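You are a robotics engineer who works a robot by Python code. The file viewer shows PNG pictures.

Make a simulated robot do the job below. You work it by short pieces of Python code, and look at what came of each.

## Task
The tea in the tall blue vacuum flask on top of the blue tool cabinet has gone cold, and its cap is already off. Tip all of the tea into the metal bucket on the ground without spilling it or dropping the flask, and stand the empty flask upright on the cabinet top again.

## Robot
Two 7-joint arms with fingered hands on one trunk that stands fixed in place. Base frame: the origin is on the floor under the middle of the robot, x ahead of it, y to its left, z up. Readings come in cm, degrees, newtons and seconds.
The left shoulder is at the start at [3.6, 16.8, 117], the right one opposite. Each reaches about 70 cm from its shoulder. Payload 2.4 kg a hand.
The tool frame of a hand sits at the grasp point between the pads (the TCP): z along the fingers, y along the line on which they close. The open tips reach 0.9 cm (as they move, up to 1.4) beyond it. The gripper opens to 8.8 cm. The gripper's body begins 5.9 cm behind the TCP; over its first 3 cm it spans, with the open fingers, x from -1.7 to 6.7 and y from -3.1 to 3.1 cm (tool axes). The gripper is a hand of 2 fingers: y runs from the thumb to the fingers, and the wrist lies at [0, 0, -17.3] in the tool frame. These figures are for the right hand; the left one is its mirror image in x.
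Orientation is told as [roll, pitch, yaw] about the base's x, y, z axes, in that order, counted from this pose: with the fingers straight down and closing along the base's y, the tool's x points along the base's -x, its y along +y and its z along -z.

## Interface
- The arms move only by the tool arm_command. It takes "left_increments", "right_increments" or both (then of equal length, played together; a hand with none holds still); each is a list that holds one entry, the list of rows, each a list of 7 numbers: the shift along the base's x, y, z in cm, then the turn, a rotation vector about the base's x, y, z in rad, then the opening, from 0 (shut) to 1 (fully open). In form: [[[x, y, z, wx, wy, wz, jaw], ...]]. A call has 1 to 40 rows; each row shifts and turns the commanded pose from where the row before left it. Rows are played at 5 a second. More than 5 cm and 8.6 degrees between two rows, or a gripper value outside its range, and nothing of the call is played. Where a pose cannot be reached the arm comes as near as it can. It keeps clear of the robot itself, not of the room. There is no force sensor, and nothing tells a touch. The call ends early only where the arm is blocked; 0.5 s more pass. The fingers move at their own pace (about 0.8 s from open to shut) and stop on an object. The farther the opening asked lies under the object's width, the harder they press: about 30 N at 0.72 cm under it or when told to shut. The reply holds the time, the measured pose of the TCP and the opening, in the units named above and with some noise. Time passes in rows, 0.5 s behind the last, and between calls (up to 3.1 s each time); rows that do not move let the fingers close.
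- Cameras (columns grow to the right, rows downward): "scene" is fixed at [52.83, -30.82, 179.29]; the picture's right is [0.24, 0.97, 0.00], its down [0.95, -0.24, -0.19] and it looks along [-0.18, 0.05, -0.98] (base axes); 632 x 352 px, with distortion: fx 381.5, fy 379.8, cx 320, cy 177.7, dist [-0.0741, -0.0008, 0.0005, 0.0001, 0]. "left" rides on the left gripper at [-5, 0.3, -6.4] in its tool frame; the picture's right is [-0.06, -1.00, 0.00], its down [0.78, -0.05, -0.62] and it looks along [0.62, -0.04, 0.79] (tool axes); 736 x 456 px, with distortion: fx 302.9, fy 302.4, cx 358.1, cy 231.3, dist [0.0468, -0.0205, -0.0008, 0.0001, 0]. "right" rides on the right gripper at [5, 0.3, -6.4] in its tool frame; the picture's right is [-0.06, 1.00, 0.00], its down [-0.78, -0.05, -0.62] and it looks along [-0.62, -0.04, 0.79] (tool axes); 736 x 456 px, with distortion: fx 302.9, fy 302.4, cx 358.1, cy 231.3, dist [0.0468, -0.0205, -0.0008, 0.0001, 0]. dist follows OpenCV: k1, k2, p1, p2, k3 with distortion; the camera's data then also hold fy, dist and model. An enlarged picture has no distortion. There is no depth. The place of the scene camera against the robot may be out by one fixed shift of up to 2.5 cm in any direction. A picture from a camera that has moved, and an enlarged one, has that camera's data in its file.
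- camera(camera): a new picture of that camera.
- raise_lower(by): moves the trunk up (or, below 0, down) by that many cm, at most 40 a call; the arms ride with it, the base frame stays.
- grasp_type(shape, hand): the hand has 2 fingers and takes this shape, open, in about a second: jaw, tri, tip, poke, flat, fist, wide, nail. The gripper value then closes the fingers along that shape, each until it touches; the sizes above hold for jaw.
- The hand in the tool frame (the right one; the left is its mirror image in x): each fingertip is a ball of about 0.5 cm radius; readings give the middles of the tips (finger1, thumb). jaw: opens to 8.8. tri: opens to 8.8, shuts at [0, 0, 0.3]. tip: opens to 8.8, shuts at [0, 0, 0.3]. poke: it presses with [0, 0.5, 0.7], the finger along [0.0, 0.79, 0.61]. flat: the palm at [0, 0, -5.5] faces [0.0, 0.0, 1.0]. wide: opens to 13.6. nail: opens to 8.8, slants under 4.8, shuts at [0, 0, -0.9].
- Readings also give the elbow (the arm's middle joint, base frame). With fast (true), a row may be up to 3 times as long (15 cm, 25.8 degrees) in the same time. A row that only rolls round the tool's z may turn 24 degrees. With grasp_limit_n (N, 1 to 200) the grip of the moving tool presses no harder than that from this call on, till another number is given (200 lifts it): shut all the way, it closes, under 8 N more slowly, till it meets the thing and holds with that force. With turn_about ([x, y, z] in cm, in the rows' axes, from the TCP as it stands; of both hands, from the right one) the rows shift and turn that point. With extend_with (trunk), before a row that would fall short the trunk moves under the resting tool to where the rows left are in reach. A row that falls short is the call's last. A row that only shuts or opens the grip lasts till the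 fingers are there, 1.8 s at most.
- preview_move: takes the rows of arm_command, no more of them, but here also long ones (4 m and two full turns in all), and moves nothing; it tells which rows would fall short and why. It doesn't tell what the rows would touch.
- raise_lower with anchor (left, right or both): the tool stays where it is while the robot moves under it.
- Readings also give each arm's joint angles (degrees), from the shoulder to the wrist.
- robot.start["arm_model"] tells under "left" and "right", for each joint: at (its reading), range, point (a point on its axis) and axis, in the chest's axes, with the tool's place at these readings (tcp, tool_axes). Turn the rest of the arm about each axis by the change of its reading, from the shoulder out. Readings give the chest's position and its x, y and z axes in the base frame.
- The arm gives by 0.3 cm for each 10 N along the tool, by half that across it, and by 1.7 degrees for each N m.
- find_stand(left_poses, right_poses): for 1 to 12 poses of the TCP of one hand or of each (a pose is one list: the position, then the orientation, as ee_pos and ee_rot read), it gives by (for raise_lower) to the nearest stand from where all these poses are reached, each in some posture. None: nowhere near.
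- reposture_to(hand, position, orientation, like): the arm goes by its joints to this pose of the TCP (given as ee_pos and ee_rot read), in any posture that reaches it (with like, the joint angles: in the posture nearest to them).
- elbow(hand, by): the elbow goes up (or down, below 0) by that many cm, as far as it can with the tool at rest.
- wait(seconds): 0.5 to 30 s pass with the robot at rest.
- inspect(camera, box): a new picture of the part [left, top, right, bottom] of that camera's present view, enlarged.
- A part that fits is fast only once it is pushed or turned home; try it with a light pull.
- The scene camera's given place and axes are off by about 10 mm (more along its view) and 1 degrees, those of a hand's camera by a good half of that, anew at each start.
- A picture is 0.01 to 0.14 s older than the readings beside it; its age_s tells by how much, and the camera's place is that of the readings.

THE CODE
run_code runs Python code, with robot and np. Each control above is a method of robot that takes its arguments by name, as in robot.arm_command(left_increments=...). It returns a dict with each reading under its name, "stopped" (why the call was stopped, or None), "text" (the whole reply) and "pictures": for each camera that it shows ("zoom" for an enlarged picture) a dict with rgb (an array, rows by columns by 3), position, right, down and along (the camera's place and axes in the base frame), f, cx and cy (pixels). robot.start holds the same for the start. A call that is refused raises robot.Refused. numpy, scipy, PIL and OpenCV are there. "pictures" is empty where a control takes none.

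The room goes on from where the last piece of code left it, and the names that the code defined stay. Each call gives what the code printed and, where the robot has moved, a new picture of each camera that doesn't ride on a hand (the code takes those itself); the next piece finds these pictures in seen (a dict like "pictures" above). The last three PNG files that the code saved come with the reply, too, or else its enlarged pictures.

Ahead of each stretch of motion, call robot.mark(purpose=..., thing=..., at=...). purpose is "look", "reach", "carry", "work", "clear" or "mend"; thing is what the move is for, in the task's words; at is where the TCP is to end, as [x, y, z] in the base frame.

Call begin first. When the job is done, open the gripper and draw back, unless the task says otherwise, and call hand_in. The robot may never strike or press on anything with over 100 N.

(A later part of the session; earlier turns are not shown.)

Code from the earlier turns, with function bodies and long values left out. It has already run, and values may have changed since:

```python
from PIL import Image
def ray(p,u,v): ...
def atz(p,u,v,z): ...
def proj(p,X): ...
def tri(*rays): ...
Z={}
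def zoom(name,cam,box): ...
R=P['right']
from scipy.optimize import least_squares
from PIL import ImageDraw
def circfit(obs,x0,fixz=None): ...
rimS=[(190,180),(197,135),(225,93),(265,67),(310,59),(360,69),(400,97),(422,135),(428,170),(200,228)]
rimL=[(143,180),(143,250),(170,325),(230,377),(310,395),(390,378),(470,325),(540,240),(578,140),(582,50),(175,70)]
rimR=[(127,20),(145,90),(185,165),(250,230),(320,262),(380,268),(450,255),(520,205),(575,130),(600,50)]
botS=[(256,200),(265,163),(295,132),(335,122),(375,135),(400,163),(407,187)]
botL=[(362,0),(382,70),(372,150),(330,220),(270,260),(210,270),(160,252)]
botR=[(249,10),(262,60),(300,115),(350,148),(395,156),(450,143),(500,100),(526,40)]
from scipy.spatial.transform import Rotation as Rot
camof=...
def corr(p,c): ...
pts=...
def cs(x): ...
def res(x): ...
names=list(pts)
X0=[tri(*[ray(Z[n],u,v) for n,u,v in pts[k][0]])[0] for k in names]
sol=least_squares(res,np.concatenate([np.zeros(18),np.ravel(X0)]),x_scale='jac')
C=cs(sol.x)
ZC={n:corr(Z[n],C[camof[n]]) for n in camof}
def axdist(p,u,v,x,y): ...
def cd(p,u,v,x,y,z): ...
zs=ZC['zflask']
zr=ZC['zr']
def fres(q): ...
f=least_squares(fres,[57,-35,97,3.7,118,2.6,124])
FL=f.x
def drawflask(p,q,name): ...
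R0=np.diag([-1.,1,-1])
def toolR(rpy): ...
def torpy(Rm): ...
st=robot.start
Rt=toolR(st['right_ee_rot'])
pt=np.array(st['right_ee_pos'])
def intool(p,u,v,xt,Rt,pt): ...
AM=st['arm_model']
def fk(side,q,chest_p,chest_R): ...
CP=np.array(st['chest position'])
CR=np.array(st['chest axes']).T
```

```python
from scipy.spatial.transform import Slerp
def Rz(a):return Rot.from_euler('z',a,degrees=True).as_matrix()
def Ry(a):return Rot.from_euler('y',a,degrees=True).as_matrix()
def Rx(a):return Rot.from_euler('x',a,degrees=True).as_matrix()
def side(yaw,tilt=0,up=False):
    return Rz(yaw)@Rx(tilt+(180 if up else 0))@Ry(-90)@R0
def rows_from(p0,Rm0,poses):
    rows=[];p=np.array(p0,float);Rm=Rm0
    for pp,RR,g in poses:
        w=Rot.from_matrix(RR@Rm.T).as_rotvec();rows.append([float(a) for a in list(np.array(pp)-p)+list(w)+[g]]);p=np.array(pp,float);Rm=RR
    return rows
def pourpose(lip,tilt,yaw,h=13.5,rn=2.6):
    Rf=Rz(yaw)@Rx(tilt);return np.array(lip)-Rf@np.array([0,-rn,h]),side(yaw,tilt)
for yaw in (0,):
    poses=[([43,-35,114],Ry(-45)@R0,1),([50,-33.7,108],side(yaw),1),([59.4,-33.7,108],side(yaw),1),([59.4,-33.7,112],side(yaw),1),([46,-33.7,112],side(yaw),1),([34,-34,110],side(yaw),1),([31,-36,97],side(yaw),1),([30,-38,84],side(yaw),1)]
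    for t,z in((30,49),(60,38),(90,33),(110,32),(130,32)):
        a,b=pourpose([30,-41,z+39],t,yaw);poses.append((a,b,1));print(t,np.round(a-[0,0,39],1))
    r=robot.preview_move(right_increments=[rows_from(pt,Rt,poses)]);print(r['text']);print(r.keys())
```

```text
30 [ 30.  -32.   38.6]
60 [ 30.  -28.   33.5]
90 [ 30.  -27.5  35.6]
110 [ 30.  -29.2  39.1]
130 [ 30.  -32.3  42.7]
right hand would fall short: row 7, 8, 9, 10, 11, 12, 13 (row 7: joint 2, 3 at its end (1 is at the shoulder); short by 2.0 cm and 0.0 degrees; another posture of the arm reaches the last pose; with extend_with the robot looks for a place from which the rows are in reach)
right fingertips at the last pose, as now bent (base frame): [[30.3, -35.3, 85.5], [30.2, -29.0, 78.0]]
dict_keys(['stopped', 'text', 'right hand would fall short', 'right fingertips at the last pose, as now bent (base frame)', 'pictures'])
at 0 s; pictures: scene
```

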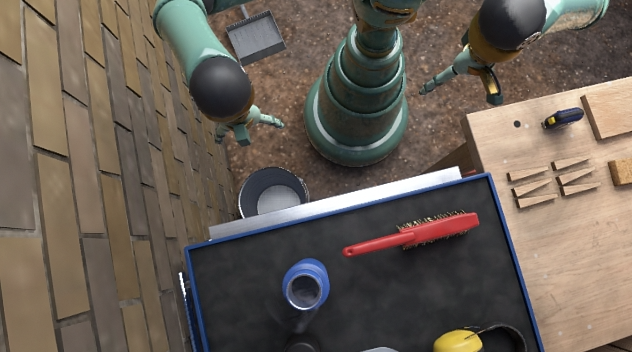

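```python
def lims(sd): return np.array(AM[sd]['range'])
def ikres(q,sd,p,Rm,cp):
    a,b,_=fk(sd,q,cp,CR);return np.r_[a-p,Rot.from_matrix(b@Rm.T).as_rotvec()*30]
def ik(sd,p,Rm,q0,cp=CP,w=0.003,qref=None):
    lo,hi=lims(sd).T;qref=q0 if qref is None else qref
    f=lambda q:np.r_[ikres(q,sd,np.array(p,float),Rm,cp),w*(q-qref)]
    s=least_squares(f,np.clip(q0,lo+1e-3,hi-1e-3),bounds=(lo,hi),xtol=1e-5,ftol=1e-6)
    return s.x,np.linalg.norm(s.fun[:6])
rng=np.random.default_rng(0)
def allsol(sd,p,Rm,n=25):
    lo,hi=lims(sd).T;out=[]
    for i in range(n):
        q,e=ik(sd,p,Rm,rng.uniform(lo,hi),w=0.0005)
        if e<0.2: out.append(np.r_[q,fk(sd,q,CP,CR)[2][3]])
    out=np.array(out);return out[np.lexsort((out[:,9],np.sign(out[:,5])))] if len(out) else out
np.set_printoptions(suppress=True,linewidth=150,precision=2)
for nm,p,Rm in [('grasp',[59.4,-33.7,108],side(0)),('back',[33,-34,110],side(0)),('low',[30,-38,84],side(0)),('pour',[30,-32,82],side(0,130))]:
    print(nm);print(np.round(allsol('right',p,Rm)))
```

```text
grasp
[[  42.   10.   25.   82.   40.  -42. -131.   22.  -23.   98.]
 [  38.   36.   -6.   82.   35.  -23.  -89.   18.  -32.  100.]
 [  38.   39.  -11.   82.   32.  -21.  -81.   18.  -33.  101.]
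 [  57.   -8.   54.   82.   30.  -57. -158.   26.  -15.  102.]
 [  68.  -14.   72.   82.   23.  -62. -172.   28.  -13.  106.]
 [  62.   60.  -63.   82.  -24.  -19.    9.   18.  -39.  110.]
 [  82.  -16.   93.   82.   13.  -67.  172.   30.  -12.  112.]
 [  84.   62.  -95.   82.  -36.  -24.   36.   18.  -39.  114.]
 [ 104.   58. -126.   82.  -41.  -32.   55.   20.  -39.  118.]
 [ 116.   52. -147.   82.  -41.  -38.   69.   21.  -37.  122.]
 [ 116.    4.  147.   82.  -16.  -66.  127.   29.  -20.  125.]
 [ 116.    4.  147.   82.  -16.  -66.  127.   29.  -20.  125.]
 [  49.   -1.   40.   82. -144.   50.   34.   24.  -18.   99.]
 [  37.   35.   -6.   82. -145.   24.   90.   18.  -32.  100.]
 [  39.   42.  -15.   82. -152.   20.  107.   18.  -34.  102.]
 [  78.  -16.   87.   82. -164.   66.   -3.   30.  -12.  110.]
 [ -66.  127.   36.   82.  139.   37. -113.   21.  -37.  121.]
 [ 115.    4.  147.   82.  164.   66.  -53.   30.  -20.  125.]
 [ 116.    4.  147.   82.  164.   66.  -53.   29.  -20.  125.]]
back
[[ 126.  130. -128.  142.    6.  -19.  -29.   -9.  -39.  107.]
 [ 125.  130. -127.  142.    4.  -19.  -27.   -9.  -39.  107.]
 [ -66.   55.   58.  142.  -19.  -20.   -0.   -9.  -40.  111.]
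 [ -66.   55.   58.  142.  -19.  -20.   -0.   -9.  -40.  111.]
 [  96.  120. -112.  142.  -40.  -26.   26.   -8.  -41.  116.]
 [  95.  120. -111.  142.  -40.  -26.   26.   -8.  -41.  116.]
 [  70.  117.  -94.  142.  -52.  -36.   44.   -5.  -42.  121.]
 [  23.  122.  -63.  142.  -60.  -57.   63.    1.  -41.  129.]
 [  -2.  132.  -51.  142.  -59.  -73.   73.    7.  -38.  133.]
 [  40.  -12.   74.  142. -130.  105.   40.   20.  -14.   96.]
 [ -34.   38.   47.  142. -137.   28.  105.   -7.  -35.  100.]
 [  53.  -14.   83.  142. -137.  115.   30.   24.  -13.  100.]
 [ 141.  139. -132.  142. -144.   24.  116.   -8.  -36.  102.]
 [  -8.  135.  -49.  142.  121.   78. -103.    9.  -37.  134.]
 [ 164.   40.  132.  142.  123.   85.  -99.   12.  -36.  135.]
 [ 152.   31.  133.  142.  126.   97.  -91.   17.  -32.  135.]]
low
[[  26.  -11.   98.   91.   68.  -94.  168.   13.  -14.   92.]
 [ -23.   12.   34.   91.  135.  -37.  155.   -6.  -24.   93.]
 [ -29.   22.   23.   91.  164.  -30.  135.   -8.  -28.   95.]
 [ -29.   22.   23.   91.  164.  -30.  135.   -8.  -28.   95.]
 [ -29.   22.   23.   91.  164.  -30.  135.   -8.  -28.   95.]
 [ -29.   22.   23.   91.  164.  -30.  135.   -8.  -28.   95.]
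 [ 170.  107.  127.   91.  -94.  -66.   73.    3.  -42.  107.]
 [  18.   75.  -88.   91.  -86.  -75.   73.    6.  -42.  108.]
 [  62.   68. -147.   91.  -71.  -91.   77.   12.  -41.  109.]
 [ -21.    9.   37.   91.  -51.   39.  -21.   -6.  -23.   92.]
 [ -22.   10.   37.   91.  -50.   39.  -21.   -6.  -23.   92.]
 [ -30.   23.   22.   91.  -14.   30.  -47.   -8.  -28.   95.]
 [ -30.   23.   22.   91.  -13.   30.  -47.   -8.  -28.   95.]
 [ -35.   51.   -5.   91.   56.   42.  -96.   -5.  -38.  102.]
 [ 170.  107.  127.   91.   86.   66. -107.    3.  -42.  107.]
 [ 170.  107.  127.   91.   86.   66. -107.    3.  -42.  107.]
 [  -3.   74.  -63.   91.   89.   69. -107.    4.  -42.  107.]
 [  29.   75. -102.   91.   97.   78. -106.    7.  -42.  108.]]
pour
[[ -10.  -13.   52.   95.  103.  -55.  -67.   -1.  -13.   91.]
 [ -21.   -2.   35.   95.  124.  -40.  -76.   -6.  -18.   91.]
 [ -32.   36.   -2.   95. -137.  -34. -149.   -7.  -33.   98.]
 [ -23.   57.  -31.   95. -104.  -54. -166.   -1.  -39.  102.]
 [ 158.  122.  147.   95. -103.  -55. -166.   -1.  -39.  102.]
 [ 170.  116.  128.   95.  -94.  -64. -168.    2.  -40.  103.]
 [  30.   67. -106.   95.  -79.  -82. -167.    9.  -41.  105.]
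 [  31.   67. -106.   95.  -79.  -82. -167.    9.  -41.  105.]
 [  34.   67. -111.   95.  -78.  -84. -167.    9.  -41.  105.]
 [  41.   66. -121.   95.  -75.  -87. -166.   11.  -40.  106.]
 [  57.   59. -144.   95.  -66.  -97. -162.   15.  -39.  106.]
 [  58.   58. -146.   95.  -65.  -98. -162.   15.  -39.  106.]
 [  58.   58. -147.   95.  -65.  -98. -162.   15.  -39.  106.]
 [ -24.    3.   30.   95.  -46.   35.   98.   -7.  -20.   92.]
 [  21.  -22.   94.   95. -106.   89.  112.   11.   -9.   92.]
 [ -31.   20.   13.   95.    1.   27.   63.   -8.  -27.   95.]
 [ -32.   37.   -3.   95.   45.   34.   30.   -7.  -33.   98.]
 [  -0.   67.  -66.   95.   90.   69.   12.    4.  -41.  104.]
 [  28.   68. -103.   95.  100.   81.   13.    8.  -41.  105.]
 [  32.   67. -108.   95.  101.   83.   13.    9.  -41.  105.]]
at 0 s; pictures: none, as the robot has not moved
```

```python
for x in (66,70,73,76,82):
    r=robot.find_stand(right_poses=[[x,-17,75]+list(map(float,torpy(Rx(1)@Ry(-89)@R0)))]);print(x,r['text'])
for z in (14,10,6):
    r=robot.find_stand(right_poses=[[10,-30,z,0,0,0]]);print('z',z,r['text'])
q0=np.array(st['right_joint angles'])
pre=[47,-33.7,110]
for qref in ([5,35,10,115,35,-25,-85],[20,50,-15,115,0,-20,-50],[20,20,20,115,40,-45,-110]):
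    q1,e=ik('right',pre,side(0),np.array(qref,float));print(np.round(q1),e)
    for s_ in np.linspace(0,1,9):
        a,b,c=fk('right',q0+(q1-q0)*s_,CP,CR);print('  ',np.round(a,1),'z',np.round(b[:,2],2),'wrist',np.round(c[5],1),'elbow',np.round(c[3],1))
print(atz(ZC['L'],65,218,70),atz(ZC['L'],65,218,50))
```

```text
66 by: -30.0
70 by: -40.0
73 by: -40.0
76 by: -40.0
82 by: None
z 14 by: -40.0
z 10 by: None
z 6 by: None
[  9.  39.  16. 117.  34. -37. -81.] 0.0005871125352467009
   [ 34.  -36.  121.3] z [ 0. -0. -1.] wrist [ 34.  -36.  138.6] elbow [ 12.2 -40.6 127. ]
   [ 39.7 -32.  119.1] z [ 0.17 -0.05 -0.98] wrist [ 36.7 -31.1 136.1] elbow [ 15.6 -39.6 125.6]
   [ 44.5 -27.1 116.8] z [ 0.35  0.   -0.94] wrist [ 38.4 -27.1 133. ] elbow [ 18.6 -38.7 122.8]
   [ 48.  -22.1 114.8] z [ 0.51  0.14 -0.85] wrist [ 39.2 -24.5 129.5] elbow [ 20.8 -37.8 118.9]
   [ 50.3 -18.5 113.7] z [ 0.64  0.29 -0.71] wrist [ 39.2 -23.5 125.9] elbow [ 21.6 -37.  114.1]
   [ 51.6 -17.5 113.2] z [ 0.76  0.39 -0.52] wrist [ 38.4 -24.2 122.2] elbow [ 20.8 -36.2 108.9]
   [ 52.  -20.  112.7] z [ 0.87  0.37 -0.31] wrist [ 36.9 -26.4 118.1] elbow [ 18.3 -35.6 103.9]
   [ 50.8 -25.8 111.6] z [ 0.96  0.23 -0.13] wrist [ 34.1 -29.8 113.9] elbow [ 14.  -35.   99.7]
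   [ 47.  -33.7 110. ] z [ 1. -0.  0.] wrist [ 29.7 -33.7 110. ] elbow [  8.3 -34.4  96.8]
[  3.  59.   6. 117.  13. -28. -42.] 0.0015855024957089118
   [ 34.  -36.  121.3] z [ 0. -0. -1.] wrist [ 34.  -36.  138.6] elbow [ 12.2 -40.6 127. ]
   [ 39.7 -34.  117.8] z [ 0.18 -0.07 -0.98] wrist [ 36.7 -32.8 134.8] elbow [ 14.9 -40.2 124.7]
   [ 44.6 -31.7 114.6] z [ 0.36 -0.08 -0.93] wrist [ 38.3 -30.3 130.6] elbow [ 16.9 -40.  121.7]
   [ 48.4 -29.5 112. ] z [ 0.55 -0.04 -0.84] wrist [ 38.9 -28.9 126.4] elbow [ 18.  -39.8 118. ]
   [ 50.9 -28.  110.2] z [ 0.71  0.02 -0.7 ] wrist [ 38.6 -28.4 122.4] elbow [ 17.8 -39.8 114.1]
   [ 52.1 -27.8 109.3] z [ 0.84  0.05 -0.54] wrist [ 37.5 -28.8 118.6] elbow [ 16.5 -39.8 110.3]
   [ 51.8 -29.1 109. ] z [ 0.93  0.05 -0.35] wrist [ 35.6 -29.9 115.1] elbow [ 14.  -39.8 107.1]
   [ 50.  -31.3 109.3] z [ 0.99  0.02 -0.17] wrist [ 33.  -31.7 112.2] elbow [ 10.5 -40.  104.6]
   [ 47.  -33.7 110. ] z [ 1. -0.  0.] wrist [ 29.7 -33.7 110. ] elbow [  6.3 -40.1 103.4]
[  17.   20.   26.  117.   40.  -50. -105.] 0.0002968476360900353
   [ 34.  -36.  121.3] z [ 0. -0. -1.] wrist [ 34.  -36.  138.6] elbow [ 12.2 -40.6 127. ]
   [ 39.6 -30.6 120.6] z [ 0.18 -0.06 -0.98] wrist [ 36.5 -29.5 137.6] elbow [ 16.2 -39.  126.4]
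   [ 44.2 -23.8 119.3] z [ 0.36  0.01 -0.93] wrist [ 38.  -24.  135.5] elbow [ 20.  -37.3 124.1]
   [ 47.1 -17.  118.4] z [ 0.5   0.2  -0.84] wrist [ 38.4 -20.5 133. ] elbow [ 23.  -35.6 120.2]
   [ 48.7 -12.1 118.4] z [ 0.6   0.42 -0.68] wrist [ 38.3 -19.4 130.2] elbow [ 24.7 -33.9 115. ]
   [ 49.9 -10.9 119. ] z [ 0.69  0.56 -0.45] wrist [ 38.  -20.7 126.8] elbow [ 24.6 -32.2 109.1]
   [ 51.  -14.5 118.6] z [ 0.81  0.55 -0.21] wrist [ 37.1 -24.  122.3] elbow [ 22.4 -30.6 103. ]
   [ 50.9 -22.7 115.7] z [ 0.94  0.35 -0.04] wrist [ 34.7 -28.7 116.4] elbow [ 18.1 -29.   97.5]
   [ 47.  -33.7 110. ] z [ 1. -0.  0.] wrist [ 29.7 -33.7 110. ] elbow [ 12.  -27.3  93.4]
[-9.24 66.32 70.  ] [-25.5   89.09  50.  ]
at 0 s; pictures: scene
```

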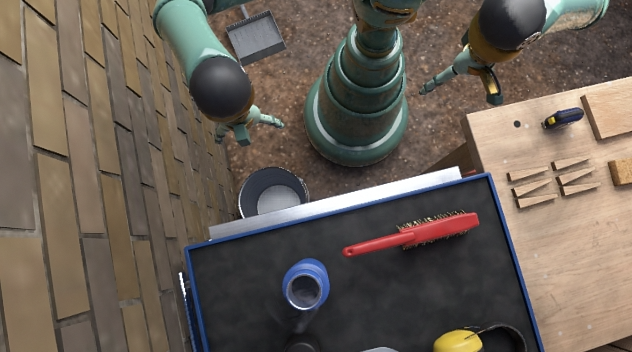

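```python
def reach_ok(w,d):
    d=np.array(d,float);d/=np.linalg.norm(d)
    y=np.array([0,1.,0]);y=y-d*(y@d);y/=np.linalg.norm(y);Rm=np.c_[np.cross(y,d),y,d]
    r=robot.find_stand(right_poses=[[float(a) for a in list(w+17.3*d)+list(torpy(Rm))]]);return r['by']
import warnings;warnings.filterwarnings('ignore')
out=[]
for ang in (-15,-35,-60,-85,-115,-140):
    d=np.array([np.cos(np.radians(ang)),-0.25,np.sin(np.radians(ang))]);d/=np.linalg.norm(d)
    c=np.array([5,-19,77.]);lo,hi=35,70
    for i in range(7):
        m=(lo+hi)/2
        if reach_ok(c+m*d,d) is None: hi=m
        else: lo=m
    out.append(c+lo*d);print(ang,lo,c+lo*d,reach_ok(c+lo*d,d))
out=np.array(out)
f=least_squares(lambda x:np.linalg.norm(out-[x[0],-16.8,x[1]],axis=1)-x[2],[5,77,52]);print(f.x,f.fun)
```

```text
-15 55.234375 [ 56.76 -32.4   63.13] -40.0
-35 54.4140625 [ 48.24 -32.2   46.72] -40.0
-60 52.2265625 [ 30.33 -31.67  33.12] -40.0
-85 49.765625 [  9.21 -31.07  28.9 ] -40.0
-115 46.484375 [-14.06 -30.27  36.13] -40.0
-140 44.296875 [-27.92 -29.74  49.38] -40.0
[11.56 76.46 49.63] [ 0.01  0.04 -0.11  0.08  0.02 -0.03]
at 0 s; pictures: scene
```

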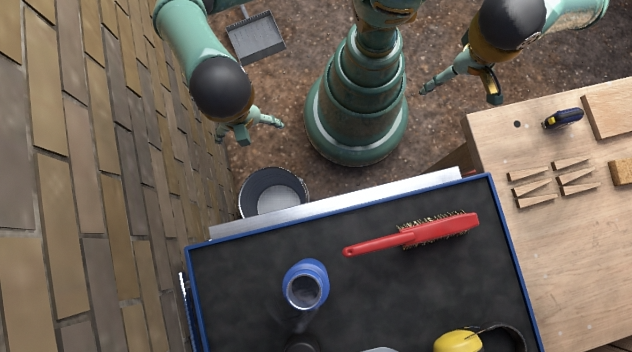

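```python
def chest(by):
    a=3.81+15*(-by/40);return np.array([30.9*np.sin(np.radians(a)),-0.17,117.08+by]),Ry(a)
def ik2(sd,p,Rm,q0,cp,cr,w=0.01):
    lo,hi=lims(sd).T;hi=hi+0.3;lo=lo-0.3
    def f(q):
        a,b,_=fk(sd,q,cp,cr);return np.r_[a-p,Rot.from_matrix(b@Rm.T).as_rotvec()*30,w*(q-q0)]
    s=least_squares(f,np.clip(q0,lo+1e-3,hi-1e-3),bounds=(lo,hi),xtol=1e-5,ftol=1e-5);return s.x,np.linalg.norm(s.fun[:6])
def boxd(p,lo,hi): return np.linalg.norm(np.maximum(0,np.maximum(np.array(lo)-p,p-np.array(hi))))
def clear(sd,q,cp,cr):
    a,b,c=fk(sd,q,cp,cr);sg=-1 if sd=='left' else 1
    ps=[(c[1]+(c[3]-c[1])*t,5.5) for t in (0.3,.6,1)]+[(c[3]+(c[5]-c[3])*t,5) for t in (.3,.6,1)]+[(a+b@[0,0,-10],4.5),(a+b@[5*sg,0,-6.4],2.5),(a+b@[0,5,0],1),(a+b@[0,-5,0],1)]
    return min(min(boxd(p,[31,13,0],[100,150,90]),boxd(p,[43.5,-58,0],[100,10,97.5]))-r for p,r in ps)
ql0=np.array(st['left_joint angles']);pl0=np.array(st['left_ee_pos']);Rl0=toolR(st['left_ee_rot'])
def simleft(p1,R1,verbose=False):
    q=ql0.copy();sl=Slerp([0,1],Rot.from_matrix([Rl0,R1]));em=0
    for t in np.linspace(0,1,7)[1:]:
        q,e=ik2('left',pl0+(p1-pl0)*t,sl(t).as_matrix(),q,CP,CR);em=max(em,e)
    qa=q.copy();ea=fk('left',q,CP,CR)[2][3];cl=99
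    for by in (-10,-20,-30,-35,-40):
        cp,cr=chest(by);q,e=ik2('left',p1+[0,0,by],R1,q,cp,cr);em=max(em,e);cl=min(cl,clear('left',q,cp,cr))
    print(p1,np.round(torpy(R1)),'err %.1f clear %.1f'%(em,cl),np.round(qa),np.round(ea),'->',np.round(q),np.round(fk('left',q,cp,cr)[2][3]))
for p1,R1 in [([27,-4.5,133],R0),([24,-4.5,133],R0),([26,-10,135],Rx(-35)@R0),([20,-10,135],Rx(-35)@R0),([20,25,122],R0),([18,34,120],R0),([22,20,105],R0),([22,5,105],R0),([24,5,95],R0),([24,-5,100],Rx(-30)@R0),([22,10,132],R0)]:
    simleft(np.array(p1,float),R1)
```

```text
[ 27.   -4.5 133. ] [0. 0. 0.] err 0.0 clear 3.8 [143.   5. -81.  69. -44. 115. -11.] [ 21.  16. 138.] -> [161.   7. -72.  82. -37. 113.   5.] [27. 18. 99.]
[ 24.   -4.5 133. ] [0. 0. 0.] err 0.0 clear 3.8 [142.   6. -75.  76. -43. 115.  -3.] [ 21.  17. 138.] -> [161.   7. -66.  86. -35. 113.  13.] [27. 17. 99.]
[ 26. -10. 135.] [-35.   0.   0.] err 0.0 clear -1.7 [126.   9. -56.  83. -58.  92.   5.] [ 26.  19. 133.] -> [144.   8. -50.  94. -56.  91.  20.] [32. 19. 94.]
[ 20. -10. 135.] [-35.   0.   0.] err 0.0 clear 0.3 [130.  10. -54.  93. -55.  89.  16.] [ 25.  20. 134.] -> [150.   7. -47. 100. -52.  87.  30.] [31. 18. 96.]
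[ 20.  25. 122.] [0. 0. 0.] err 3.9 clear 3.1 [ 170.   73. -117.  126.  -44.  115.  -32.] [  7.  42. 127.] -> [170.  77. -84. 139. -25. 115. -11.] [15. 43. 84.]
[ 18.  34. 120.] [0. 0. 0.] err 11.8 clear 2.8 [ 170.   82. -125.  125.  -57.  115.  -42.] [  7.  43. 123.] -> [170.  87. -88. 144. -31. 115. -16.] [13. 44. 80.]
[ 22.  20. 105.] [0. 0. 0.] err 7.9 clear -4.2 [ 97.  76. -76. 144. -74.  99. -20.] [ 13.  42. 118.] -> [ 98.  80. -53. 144. -62. 107. -21.] [18. 43. 77.]
[ 22.   5. 105.] [0. 0. 0.] err 3.9 clear -5.5 [102.  34. -82. 141. -76.  92.  19.] [ 27.  29. 121.] -> [115.  19. -74. 144. -68.  96.  37.] [38. 23. 80.]
[24.  5. 95.] [0. 0. 0.] err 3.1 clear -5.5 [  88.   34.  -97.  138. -101.   87.   14.] [ 27.  30. 114.] -> [  94.   25.  -93.  144. -102.   96.   29.] [36. 26. 70.]
[ 24.  -5. 100.] [-30.   0.   0.] err 2.7 clear -5.5 [  82.   31.  -85.  137. -105.   68.   16.] [ 28.  28. 112.] -> [  90.   20.  -81.  144. -111.   80.   31.] [37. 23. 69.]
[ 22.  10. 132.] [0. 0. 0.] err 0.0 clear 5.9 [150.  37. -85. 100. -34. 115. -11.] [ 16.  31. 137.] -> [170.  39. -76. 108. -22. 114.   2.] [22. 32. 97.]
at 0 s; pictures: none, as the robot has not moved
```

```python
simleft(np.array([24,2,134.]),R0);simleft(np.array([25,0,134.]),R0)
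pre=[45,-33.7,109]
q1,e=ik('right',pre,side(0),np.array([-2,48,12,122,25,-28,-62.]));print(np.round(q1),e)
for s_ in np.linspace(0,1,11):
    a,b,c=fk('right',q0+(q1-q0)*s_,CP,CR);print('  ',np.round(a,1),'tips',np.round(a+b@[0,5,.5],1),np.round(a+b@[0,-5,.5],1),'cam',np.round(a+b@[5,0,-6.4],1),'elbow',np.round(c[3],1))
q=q1.copy()
for p in ([52,-33.7,108],[59.4,-33.7,108],[59.4,-33.7,112],[50,-35,112],[41,-38,111],[36,-40,103],[33,-40,93],[31,-39,84]):
    q,e=ik2('right',np.array(p),side(0),q,CP,CR);print(p,np.round(q),round(e,2),np.round(fk('right',q,CP,CR)[2][3]))
for by in (-12,-25,-37):
    cp,cr=chest(by);q,e=ik2('right',np.array(p)+[0,0,by],side(0),q,cp,cr);print(by,np.round(q),round(e,2),np.round(fk('right',q,cp,cr)[2][3]))
for t,z in ((15,55),(30,50),(45,44),(60,39),(75,35),(90,33),(110,32),(130,32)):
    a,b=pourpose([30.5,-41,z],t,0);q,e=ik2('right',a,b,q,cp,cr);print(t,np.round(a,1),np.round(q),round(e,2),np.round(fk('right',q,cp,cr)[2][3]))
```

```text
[ 24.   2. 134.] [0. 0. 0.] err 0.0 clear 5.7 [148.  19. -82.  83. -37. 115.  -9.] [ 19.  23. 139.] -> [167.  21. -74.  93. -27. 113.   5.] [25. 24. 99.]
[ 25.   0. 134.] [0. 0. 0.] err 0.0 clear 5.4 [147.  15. -82.  79. -39. 115. -10.] [ 19.  21. 139.] -> [166.  17. -74.  89. -30. 113.   5.] [25. 22. 99.]
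[ -1.  49.  16. 121.  24. -30. -62.] 7.487525067562597e-05
   [ 34.  -36.  121.3] tips [ 34.  -31.  120.7] [ 34.  -41.  120.8] cam [ 29.  -36.  127.6] elbow [ 12.2 -40.6 127. ]
   [ 38.7 -33.4 118.7] tips [ 38.4 -28.5 117.9] [ 39.2 -38.4 118.6] cam [ 32.9 -33.5 124.4] elbow [ 14.8 -40.  125.5]
   [ 42.9 -30.3 116.1] tips [ 42.3 -25.4 115.2] [ 43.7 -35.2 116.1] cam [ 36.3 -30.8 120.9] elbow [ 17.1 -39.6 123.2]
   [ 46.2 -27.  113.7] tips [ 45.4 -22.1 112.9] [ 47.5 -31.9 113.7] cam [ 39.1 -28.2 117.5] elbow [ 18.8 -39.1 120.3]
   [ 48.7 -24.  111.8] tips [ 47.7 -19.1 111.2] [ 50.3 -28.8 111.6] cam [ 41.2 -25.9 114.3] elbow [ 19.7 -38.7 116.8]
   [ 50.4 -22.  110.5] tips [ 49.3 -17.1 110.1] [ 52.1 -26.7 110.1] cam [ 42.7 -24.3 111.5] elbow [ 19.6 -38.4 113. ]
   [ 51.3 -21.4 109.7] tips [ 50.2 -16.5 109.7] [ 53.1 -26.  109.2] cam [ 43.5 -23.7 109.3] elbow [ 18.5 -38.2 109.2]
   [ 51.3 -22.5 109.3] tips [ 50.5 -17.6 109.5] [ 53.  -27.2 108.6] cam [ 43.6 -24.4 107.4] elbow [ 16.4 -38.  105.7]
   [ 50.4 -25.4 109. ] tips [ 50.  -20.4 109.3] [ 51.8 -30.2 108.3] cam [ 43.  -26.5 105.9] elbow [ 13.3 -37.8 102.7]
   [ 48.3 -29.4 108.8] tips [ 48.3 -24.3 109.1] [ 49.3 -34.3 108.4] cam [ 41.4 -29.7 104.7] elbow [  9.3 -37.7 100.6]
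   [ 45.  -33.7 109. ] tips [ 45.5 -28.7 109. ] [ 45.5 -38.7 109. ] cam [ 38.6 -33.7 104. ] elbow [  4.8 -37.5  99.5]
[52, -33.7, 108] [ 19.  46.  -0. 104.  24. -26. -67.] 0.01 [ 11. -36.  99.]
[59.4, -33.7, 108] [ 39.  41. -14.  82.  29. -20. -75.] 0.02 [ 18. -34. 102.]
[59.4, -33.7, 112] [ 43.  43. -15.  84.  31. -26. -74.] 0.0 [ 19. -35. 103.]
[50, -35, 112] [ 17.  50.   6. 109.  32. -32. -70.] 0.02 [ 10. -38. 101.]
[41, -38, 111] [-13.  48.  34. 123.  47. -29. -79.] 0.03 [  1. -38. 100.]
[36, -40, 103] [-39.  48.  37. 119.  49.  -3. -81.] 0.03 [ -6. -38. 103.]
[33, -40, 93] [-41.  46.  22. 107.  42.  18. -82.] 0.02 [ -7. -37. 102.]
[31, -39, 84] [-32.  42.   6.  89.  34.  33. -81.] 0.02 [ -6. -35.  99.]
-12 [-33.  41.   8.  91.  34.  36. -81.] 0.0 [ -5. -35.  88.]
-25 [-34.  41.  10.  93.  34.  39. -81.] 0.0 [ -4. -35.  76.]
-37 [-34.  40.  11.  94.  34.  42. -81.] 0.0 [ -3. -35.  65.]
15 [ 30.5 -35.   42.6] [-27.  36.   0.  88.  34.  46. -73.] 0.01 [ -2. -33.  62.]
30 [ 30.5 -32.   39.6] [-21.  33.  -7.  82.  35.  50. -62.] 0.01 [ -1. -31.  60.]
45 [ 30.5 -29.6  36.3] [-14.  30. -15.  72.  35.  55. -49.] 0.01 [  1. -30.  58.]
60 [ 30.5 -28.   34.5] [-10.  28. -20.  66.  36.  58. -36.] 0.01 [  2. -29.  57.]
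75 [ 30.5 -27.3  34. ] [ -9.  28. -23.  65.  39.  60. -22.] 0.01 [  2. -28.  57.]
90 [ 30.5 -27.5  35.6] [-12.  31. -24.  72.  44.  58. -11.] 0.0 [  2. -30.  58.]
110 [ 30.5 -29.2  39.1] [-18.  39. -22.  83.  51.  56.   4.] 0.01 [  1. -33.  60.]
130 [ 30.5 -32.3  42.7] [-24.  48. -19.  92.  59.  56.  23.] 0.01 [  0. -36.  64.]
at 0 s; pictures: none, as the robot has not moved
```

```python
robot.mark(purpose='reach',thing='tall blue vacuum flask',at=[59.4,-33.7,108])
r=robot.reposture_to(hand='right',position=pre,orientation=[0,-90,0],like=[float(a) for a in q1]);print(r['text']);last=r
r1=robot.camera(camera='right');R1p=r1['pictures']['right'];Image.fromarray(R1p['rgb']).save('r1.png')
print({k:v for k,v in R1p.items() if k!='rgb'})
```

```text
time: 5.2
left_ee_pos: [35.53, -4.51, 124.97]
left_ee_rot: [0.1, 0.2, 0.0]
left_gripper_width: 8.81
left_shape: jaw
left_fingertips: [[0.02, 4.92, 0.24], [0.0, -4.95, 0.32]]
left_joint angles: [122.6, 4.8, -74.0, 70.3, -66.6, 115.2, -15.0]
left_elbow: [26.82, 16.16, 130.83]
right_ee_pos: [45.01, -33.72, 108.9]
right_ee_rot: [-146.0, -90.0, 145.9]
right_gripper_width: 8.8
right_shape: jaw
right_fingertips: [[0.04, 4.92, 0.32], [-0.01, -4.99, 0.32]]
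right_joint angles: [-14.8, 76.1, 9.3, 121.9, -18.6, -28.7, 2.4]
right_elbow: [4.39, -43.12, 110.11]
trunk travel left (down, up): [-40.0, 45.0]
chest position: [2.0, -0.17, 117.06]
chest axes: [[0.9978, 0.0001, -0.0662], [0.0, 1.0, 0.0017], [0.0662, -0.0017, 0.9978]]
{'position': array([ 38.64, -33.42, 103.9 ]), 'right': array([-0.  ,  1.  ,  0.06]), 'down': array([-0.62, -0.05,  0.78]), 'along': array([ 0.79, -0.04,  0.62]), 'f': 302.9, 'cx': 358.1, 'cy': 231.3, 'fy': 302.4, 'dist': array([ 0.05, -0.02, -0.  ,  0.  ,  0.  ]), 'model': 'radial', 'age_s': 0.046}
at 5 s; pictures: scene, r1.png
```

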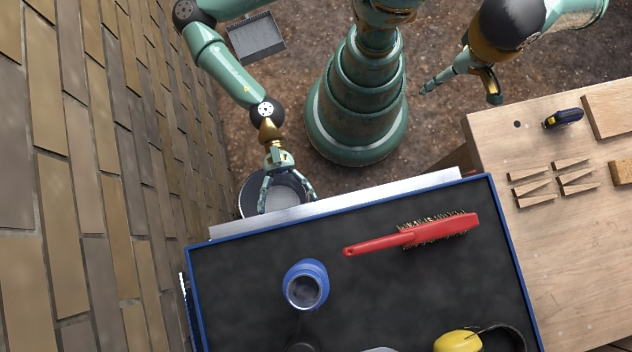

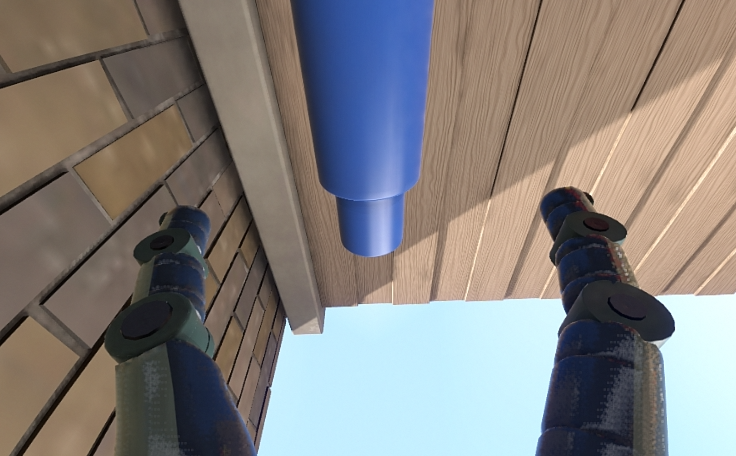

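```python
zoom('zr1','right',[220,0,520,280]);zoom('zr1t','right',[300,165,440,275]);zoom('zs1','scene',[235,135,345,230])
```

```text
zr1 (454, 736, 3) {'position': array([ 38.64, -33.42, 103.9 ]), 'right': array([-0.  ,  1.  ,  0.06]), 'down': array([-0.62, -0.05,  0.78]), 'along': array([ 0.79, -0.04,  0.62]), 'f': 499.7, 'cx': 348.9, 'cy': 374.0, 'age_s': 0.046}
zr1t (454, 736, 3) {'position': array([ 38.64, -33.42, 103.9 ]), 'right': array([-0.  ,  1.  ,  0.06]), 'down': array([-0.62, -0.05,  0.78]), 'along': array([ 0.79, -0.04,  0.62]), 'f': 1251.8, 'cx': 319.1, 'cy': 273.5, 'age_s': 0.046}
zs1 (351, 632, 3) {'position': array([ 52.83, -30.82, 179.29]), 'right': array([0.24, 0.97, 0.  ]), 'down': array([ 0.95, -0.24, -0.19]), 'along': array([-0.18,  0.05, -0.98]), 'f': 1396.2, 'cx': 426.3, 'cy': 157.8, 'age_s': 0.043}
at 5 s; pictures: zr1.png, zr1t.png, zs1.png
```

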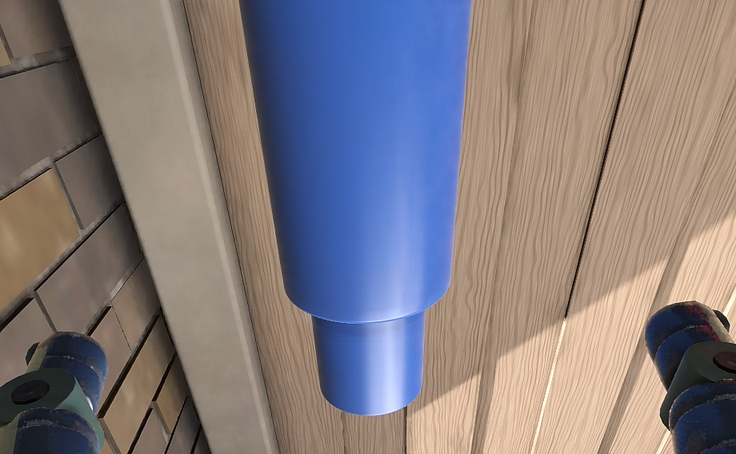

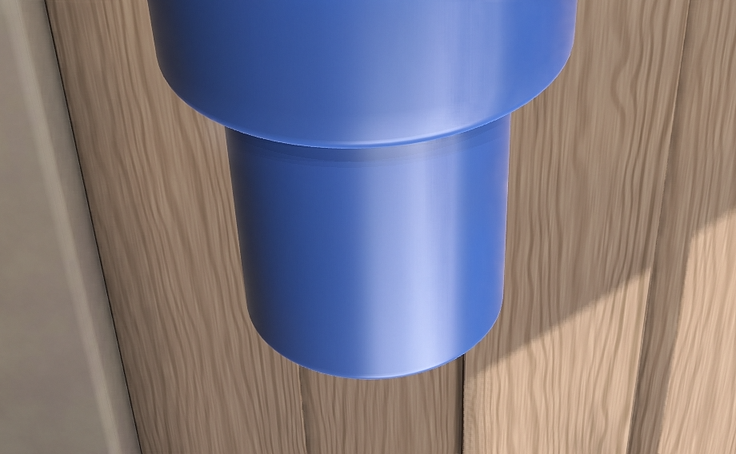

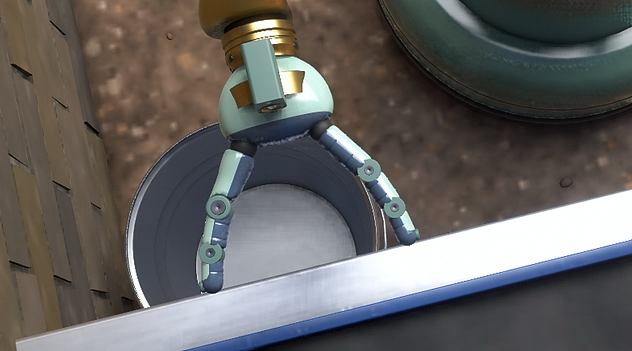

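```python
Rt1=toolR(last['right_ee_rot']);pt1=np.array(last['right_ee_pos'])
def corrR(p,c,Rnow):
    M=Rnow@Rt.T;return corr(p,np.r_[M@c[:3],M@c[3:]])
nb=18+3*len(names)
def res2(x):
    r=list(res(x[:nb]));Cc=cs(x);xx,y,z0,rb,zsh,rn,zt=x[nb:]
    zr=corr(Z['zr'],Cc['R']);zs=corr(Z['zflask'],Cc['S']);a=corrR(Z['zr1'],Cc['R'],Rt1);b=corrR(Z['zr1t'],Cc['R'],Rt1);e=[]
    for u,v in [(314,125),(316,240),(318,355),(413,110),(438,230),(464,345)]: e.append(axdist(zr,u,v,xx,y)-rb)
    for u,v in [(338,390),(341,450),(450,380),(463,450)]: e.append(axdist(zr,u,v,xx,y)-rn)
    for u,v in [(318,95),(333,78),(362,68),(392,76),(408,94)]: e.append(cd(zr,u,v,xx,y,z0)-rb)
    for u,v in [(330,345),(355,331),(388,326),(425,329),(452,340)]: e.append((cd(zr,u,v,xx,y,zsh)-rb)/4)
    for u,v in [(243,163),(299,104),(354,160),(297,221),(259,122),(338,121)]: e.append((cd(zs,u,v,xx,y,zt)-rn)/2)
    for u,v in [(230,150),(378,145),(240,190),(365,185)]: e.append((cd(zs,u,v,xx,y,zsh)-rb)/2)
    for u,v in [(315,57),(290,63),(345,66)]: e.append((cd(zs,u,v,xx,y,z0)-rb)/2)
    for u,v in [(240,3),(262,148),(283,280),(472,3),(461,150),(450,275)]: e.append(axdist(a,u,v,xx,y)-rb)
    for u,v in [(227,135),(246,295),(510,125),(503,290)]: e.append(axdist(b,u,v,xx,y)-rn)
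    for u,v in [(190,108),(260,138),(345,148),(450,136),(530,101)]: e.append((cd(b,u,v,xx,y,zsh)-rb)/2)
    for u,v in [(270,345),(310,369),(370,380),(430,371),(480,340)]: e.append((cd(b,u,v,xx,y,zt)-rn)/2)
    Rc=corr(R,Cc['R'])
    e.append((intool(Rc,209,222,0,Rt,pt)[1]+intool(Rc,541,205,0,Rt,pt)[1]+0.05)/2)
    e.append((intool(Rc,160,243,.8,Rt,pt)[1]+intool(Rc,597,225,.8,Rt,pt)[1]+0.05)/2)
    zs1=corr(Z['zs1'],Cc['S'])
    for uv,t in (((408,238),[0.04,4.92,0.32]),((213,285),[0,-4.99,0.32])): r+=list((proj(zs1,pt1+Rt1@t)[0]-uv)/3)
    return np.r_[r,np.array(e)/0.06]
sol2=least_squares(res2,np.r_[sol.x,FL],x_scale='jac');C=cs(sol2.x);FL=sol2.x[nb:]
for k in C: print(k,np.round(C[k][:3],2),np.round(np.degrees(C[k][3:]),2))
print(FL,np.sqrt(np.diag(np.linalg.inv(sol2.jac.T@sol2.jac)))[nb:]);print(np.round(sol2.fun,1))
ZC={n:corr(Z[n],C[camof[n]]) for n in camof}
print(circfit([(ZC['zbucket'],rimS),(ZC['zl_b'],rimL),(ZC['zr_b'],rimR)],[25,-40,25,14])[0])
print(np.round(sol2.x[18:30].reshape(-1,3),1))
drawflask(corrR(Z['zr1'],C['R'],Rt1),FL,'a.png');drawflask(ZC['zr'],FL,'b.png');drawflask(ZC['zflask'],FL,'c.png')
```

```text
S [ 0.45  1.28 -1.28] [-0.43 -0.89  0.1 ]
R [ 0.11 -0.3  -0.19] [-0.34 -0.3  -0.08]
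L [0.16 0.34 0.16] [ 0.17  0.28 -0.01]
[ 59.53 -33.69  95.97   3.77 114.95   2.73 121.  ] [0.1  0.05 0.26 0.03 0.14 0.03 0.17]
[ 0.3  0.8 -0.8 -0.5 -1.1  0.1  0.3 -0.8 -0.5 -0.7 -0.6 -0.2  0.4  0.8  0.4  0.3  0.6 -0.  -0.   0.   0.  -0.   1.5  0.4 -1.1 -0.1 -0.6 -0.1  0.4
  0.  -0.2  0.6  0.2 -0.2 -0.2  0.2 -0.1  0.1 -0.1  0.2 -0.1  0.1 -0.2 -0.3 -0.  -0.1 -0.3 -0.4 -0.1 -0.2 -0.1 -0.  -0.1 -0.1  0.  -0.1  0.2 -0.1
  0.2  0.1 -0.3  0.1 -0.2  0.3  0.1  0.2  0.2 -0.1 -0.1  0.2 -0.1  0.1  0.  -0.3 -0.4 -0.1 -0.4  0.1  0.1 -0.1  0.1 -0.1 -0.   0.3  0.3  0.3  0.3
 -0.3 -0.1  0.1 -0.   0.1 -1.4 -0.3  0.2 -0.7  1.1  0.2 -0.3 -0.4 -0.2 -0.1  0.4  0.  -0.2  0.7 -0.5  0.5  1.   0.6  0.9  0.7 -1.8 -0.6  1.8 -0.8
 -1.  -0.6  0.1 -0.1 -0.4 -0.7 -1.4 -0.6 -0.9 -1.  -1.  -0.6  0.1  0.8  0.7 -0.7  0.5  0.4  0.5 -0.4  0.3  0.4  0.9  0.7 -0.7  0.   0.5 -0.4 -0.7
 -0.1 -0.2 -0.2 -0.1 -0.3 -0.   0.1  0.2  0.2 -0.4  0.2 -0.4]
[ 31.87 -44.58  26.14  13.72]
[[ 56.4 -24.6 102.9]
 [ 48.1 -56.8  96.7]
 [ 43.8 -53.2  92.6]
 [ 44.1   5.4  92.1]]
at 5 s; pictures: a.png, b.png, c.png
```

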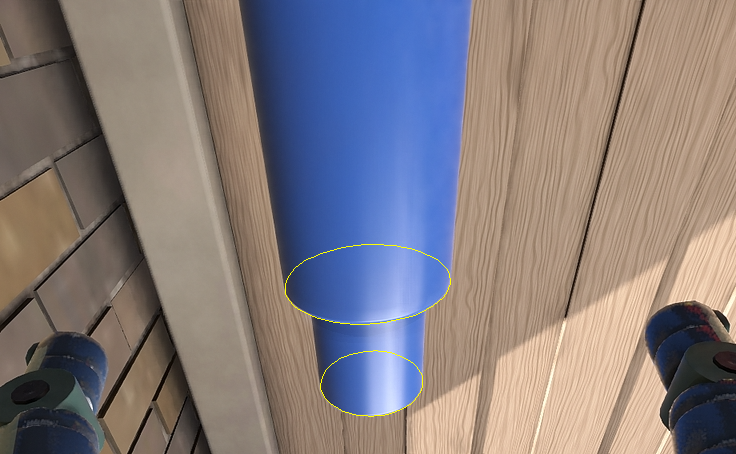

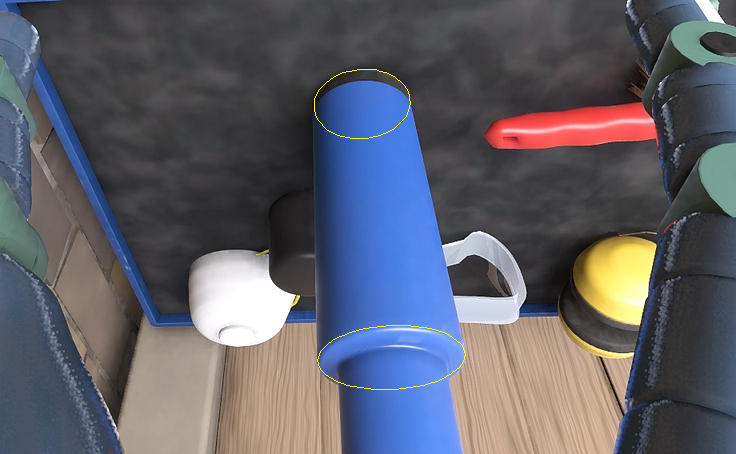

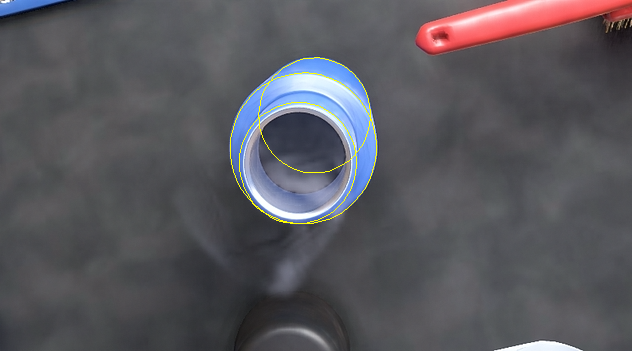

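```python
G=np.array([60.0,-33.69,108.0])
poses=[(p,side(0),1) for p in (G,G+[0,0,4],[50,-35,112],[41,-38,111],[36,-40,103],[33,-40,93],[31,-39,84])]
for t,z in ((30,50),(60,39),(90,33),(110,32),(130,32)):
    a,b=pourpose([31,-41,z+37],t,0,13);poses.append((a+[-7,0,0]*np.array(0),b,1))
poses+= poses[-2::-1]
r=robot.preview_move(right_increments=[rows_from(pt1,Rt1,poses)]);print(r['text'])
r=robot.preview_move(left_increments=[rows_from(pl0,Rl0,[([24,2,134],R0,1)])]);print(r['text'])
```

```text
every row is in reach
right fingertips at the last pose, as now bent (base frame): [[60.4, -28.8, 108.1], [60.3, -38.7, 108.1]]
every row is in reach
left fingertips at the last pose, as now bent (base frame): [[23.8, 7.0, 133.8], [23.8, -2.9, 133.8]]
at 5 s; pictures: scene
```

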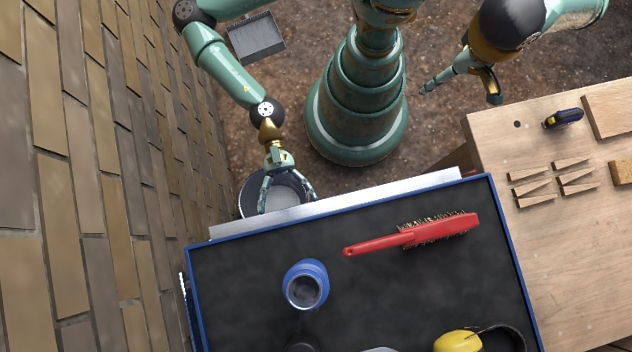

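```python
cmd={'right':[np.array(pre,float),side(0)],'left':[pl0.copy(),Rl0.copy()]}
def sm(n): t=np.arange(1,n+1)/n;return t*t*(3-2*t)
def go(right=None,left=None,**kw):
    a={}
    for sd,ps in(('right',right),('left',left)):
        if ps is not None: a[sd+'_increments']=[rows_from(*cmd[sd],ps)]
    r=robot.arm_command(**a,**kw)
    for sd,ps in(('right',right),('left',left)):
        if ps is not None: cmd[sd]=[np.array(ps[-1][0],float),ps[-1][1]]
    global last;last=r
    return r
def brief(r):
    print('t',r['time'],'stopped',r['stopped'])
    for sd in('right','left'):
        Rm=toolR(r[sd+'_ee_rot']);print(sd,r[sd+'_ee_pos'],'ori err',np.round(np.degrees(Rot.from_matrix(Rm@cmd[sd][1].T).as_rotvec()),1),'w',r[sd+'_gripper_width'],'q',r[sd+'_joint angles'],'elbow',r[sd+'_elbow'])
    print('tips',r['right_fingertips'],'chest',r['chest position'],r['chest axes'][0],r['trunk travel left (down, up)'])
def snap(name,cam='right'):
    p=robot.camera(camera=cam)['pictures'][cam];Z[name]=p;Image.fromarray(p['rgb']).save(name+'.png');return p
p0=cmd['right'][0]
ps=[(p0+(G-p0)*s_,side(0),1) for s_ in sm(11)]+[(G,side(0),1),(G,side(0),0)]
r=go(right=ps);brief(r);print(r['text'][:300])
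snap('r2');zoom('zs2','scene',[245,215,375,330])
```

```text
t 9.4 stopped None
right [60.12, -33.81, 108.0] ori err [-0.  -0.   0.1] w 6.62 q [50.2, 54.2, -41.3, 81.0, -3.0, -16.1, -23.4] elbow [17.38, -37.74, 106.8]
left [35.55, -4.55, 124.97] ori err [-0.   0.1  0. ] w 8.81 q [122.7, 4.8, -73.9, 70.5, -66.5, 115.2, -14.8] elbow [26.77, 16.49, 131.01]
tips [[-0.02, 4.03, 0.27], [-0.05, -3.37, 0.33]] chest [1.97, -0.32, 117.11] [0.9977, 0.0, -0.0672] [-40.0, 45.0]
time: 9.4
left_ee_pos: [35.55, -4.55, 124.97]
left_ee_rot: [0.1, 0.2, 0.0]
left_gripper_width: 8.81
left_shape: jaw
left_fingertips: [[0.02, 4.92, 0.24], [0.0, -4.95, 0.32]]
left_joint angles: [122.7, 4.8, -73.9, 70.5, -66.5, 115.2, -14.8]
left_elbow: [26.77, 16.49, 131.01]
right_ee_pos: [60.12, -33
zs2 (351, 632, 3) {'position': array([ 52.83, -30.82, 179.29]), 'right': array([0.24, 0.97, 0.  ]), 'down': array([ 0.95, -0.24, -0.19]), 'along': array([-0.18,  0.05, -0.98]), 'f': 1137.3, 'cx': 346.3, 'cy': -111.7, 'age_s': 0.051}
at 9 s; pictures: scene, r2.png, zs2.png
```

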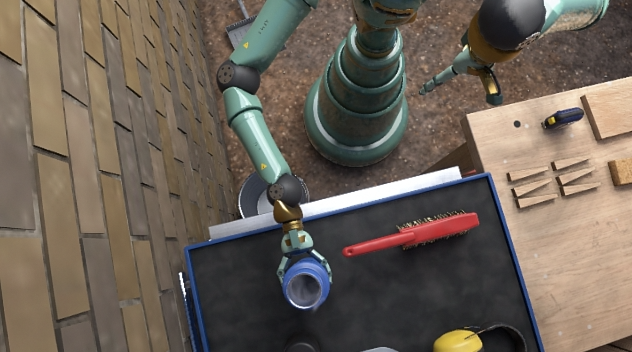

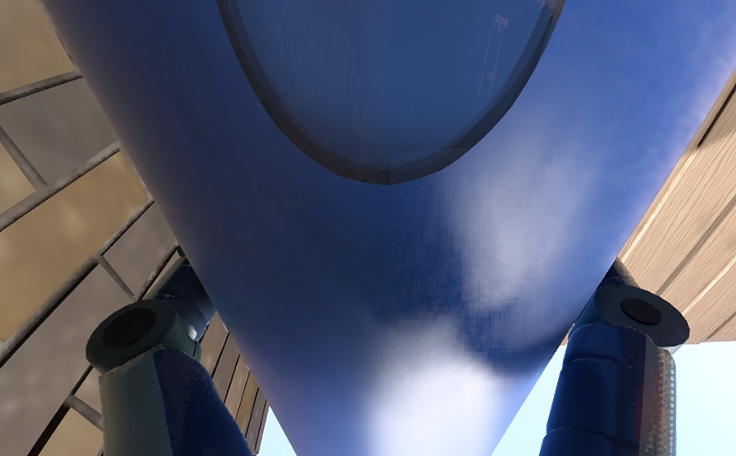

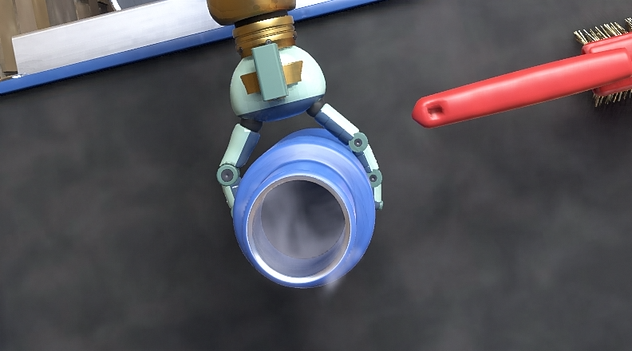

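```python
p=zoom('zs3','scene',[270,235,345,318]);pc=corr(p,C['S'])
Rt2=toolR(last['right_ee_rot']);pt2=np.array(last['right_ee_pos'])
im=Image.fromarray(p['rgb']).resize((1264,702),Image.LANCZOS);d=ImageDraw.Draw(im);t=np.linspace(0,2*np.pi,60)
for z,rr,col in((108,3.77,'yellow'),(121,2.6,'lime'),(96,3.77,'orange')):
    uv=proj(pc,np.c_[FL[0]+rr*np.cos(t),FL[1]+rr*np.sin(t),z+0*t])*2+.5;d.line([tuple(a) for a in uv],fill=col)
for tp in last['right_fingertips']:
    u,v=proj(pc,pt2+Rt2@tp)[0]*2+.5;d.ellipse([u-4,v-4,u+4,v+4],outline='red')
im.save('a.png')
```

```text
zs3 (351, 632, 3) {'position': array([ 52.83, -30.82, 179.29]), 'right': array([0.24, 0.97, 0.  ]), 'down': array([ 0.95, -0.24, -0.19]), 'along': array([-0.18,  0.05, -0.98]), 'f': 1579.8, 'cx': 368.3, 'cy': -238.9, 'age_s': 0.051}
at 9 s; pictures: zs3.png, a.png
```

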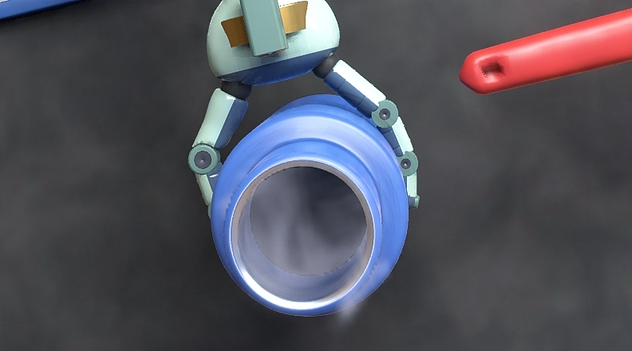

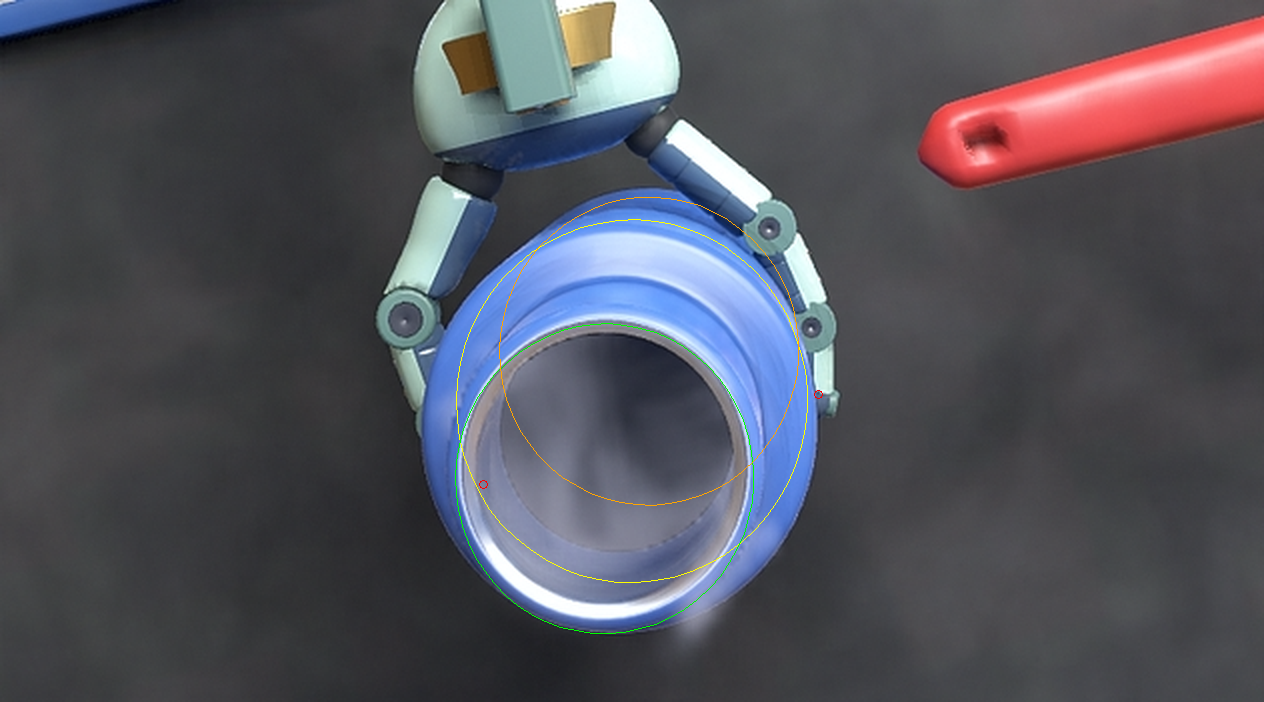

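```python
robot.mark(purpose='carry',thing='tall blue vacuum flask',at=[31,-39,47])
ps=[(G+np.array([-0.8*s_**2,0,4*s_]),side(0),0) for s_ in sm(6)]
r=go(right=ps);brief(r)
snap('r3');p=zoom('zs4','scene',[270,235,345,318])
```

```text
t 11.5 stopped None
right [59.19, -33.69, 111.97] ori err [-0.1 -0.1  0.2] w 6.31 q [57.0, 59.5, -46.9, 86.7, 5.1, -20.6, -25.3] elbow [17.1, -38.95, 109.19]
left [35.58, -4.53, 124.97] ori err [-0.   0.1  0. ] w 8.81 q [122.7, 5.0, -73.9, 70.8, -66.4, 115.2, -14.6] elbow [26.86, 16.53, 130.85]
tips [[-0.05, 4.09, 0.33], [-0.04, -3.18, 0.31]] chest [2.15, -0.22, 117.12] [0.9977, 0.0001, -0.068] [-40.0, 45.0]
zs4 (351, 632, 3) {'position': array([ 52.83, -30.82, 179.29]), 'right': array([0.24, 0.97, 0.  ]), 'down': array([ 0.95, -0.24, -0.19]), 'along': array([-0.18,  0.05, -0.98]), 'f': 1579.8, 'cx': 368.3, 'cy': -238.9, 'age_s': 0.057}
at 12 s; pictures: scene, r3.png, zs4.png
```

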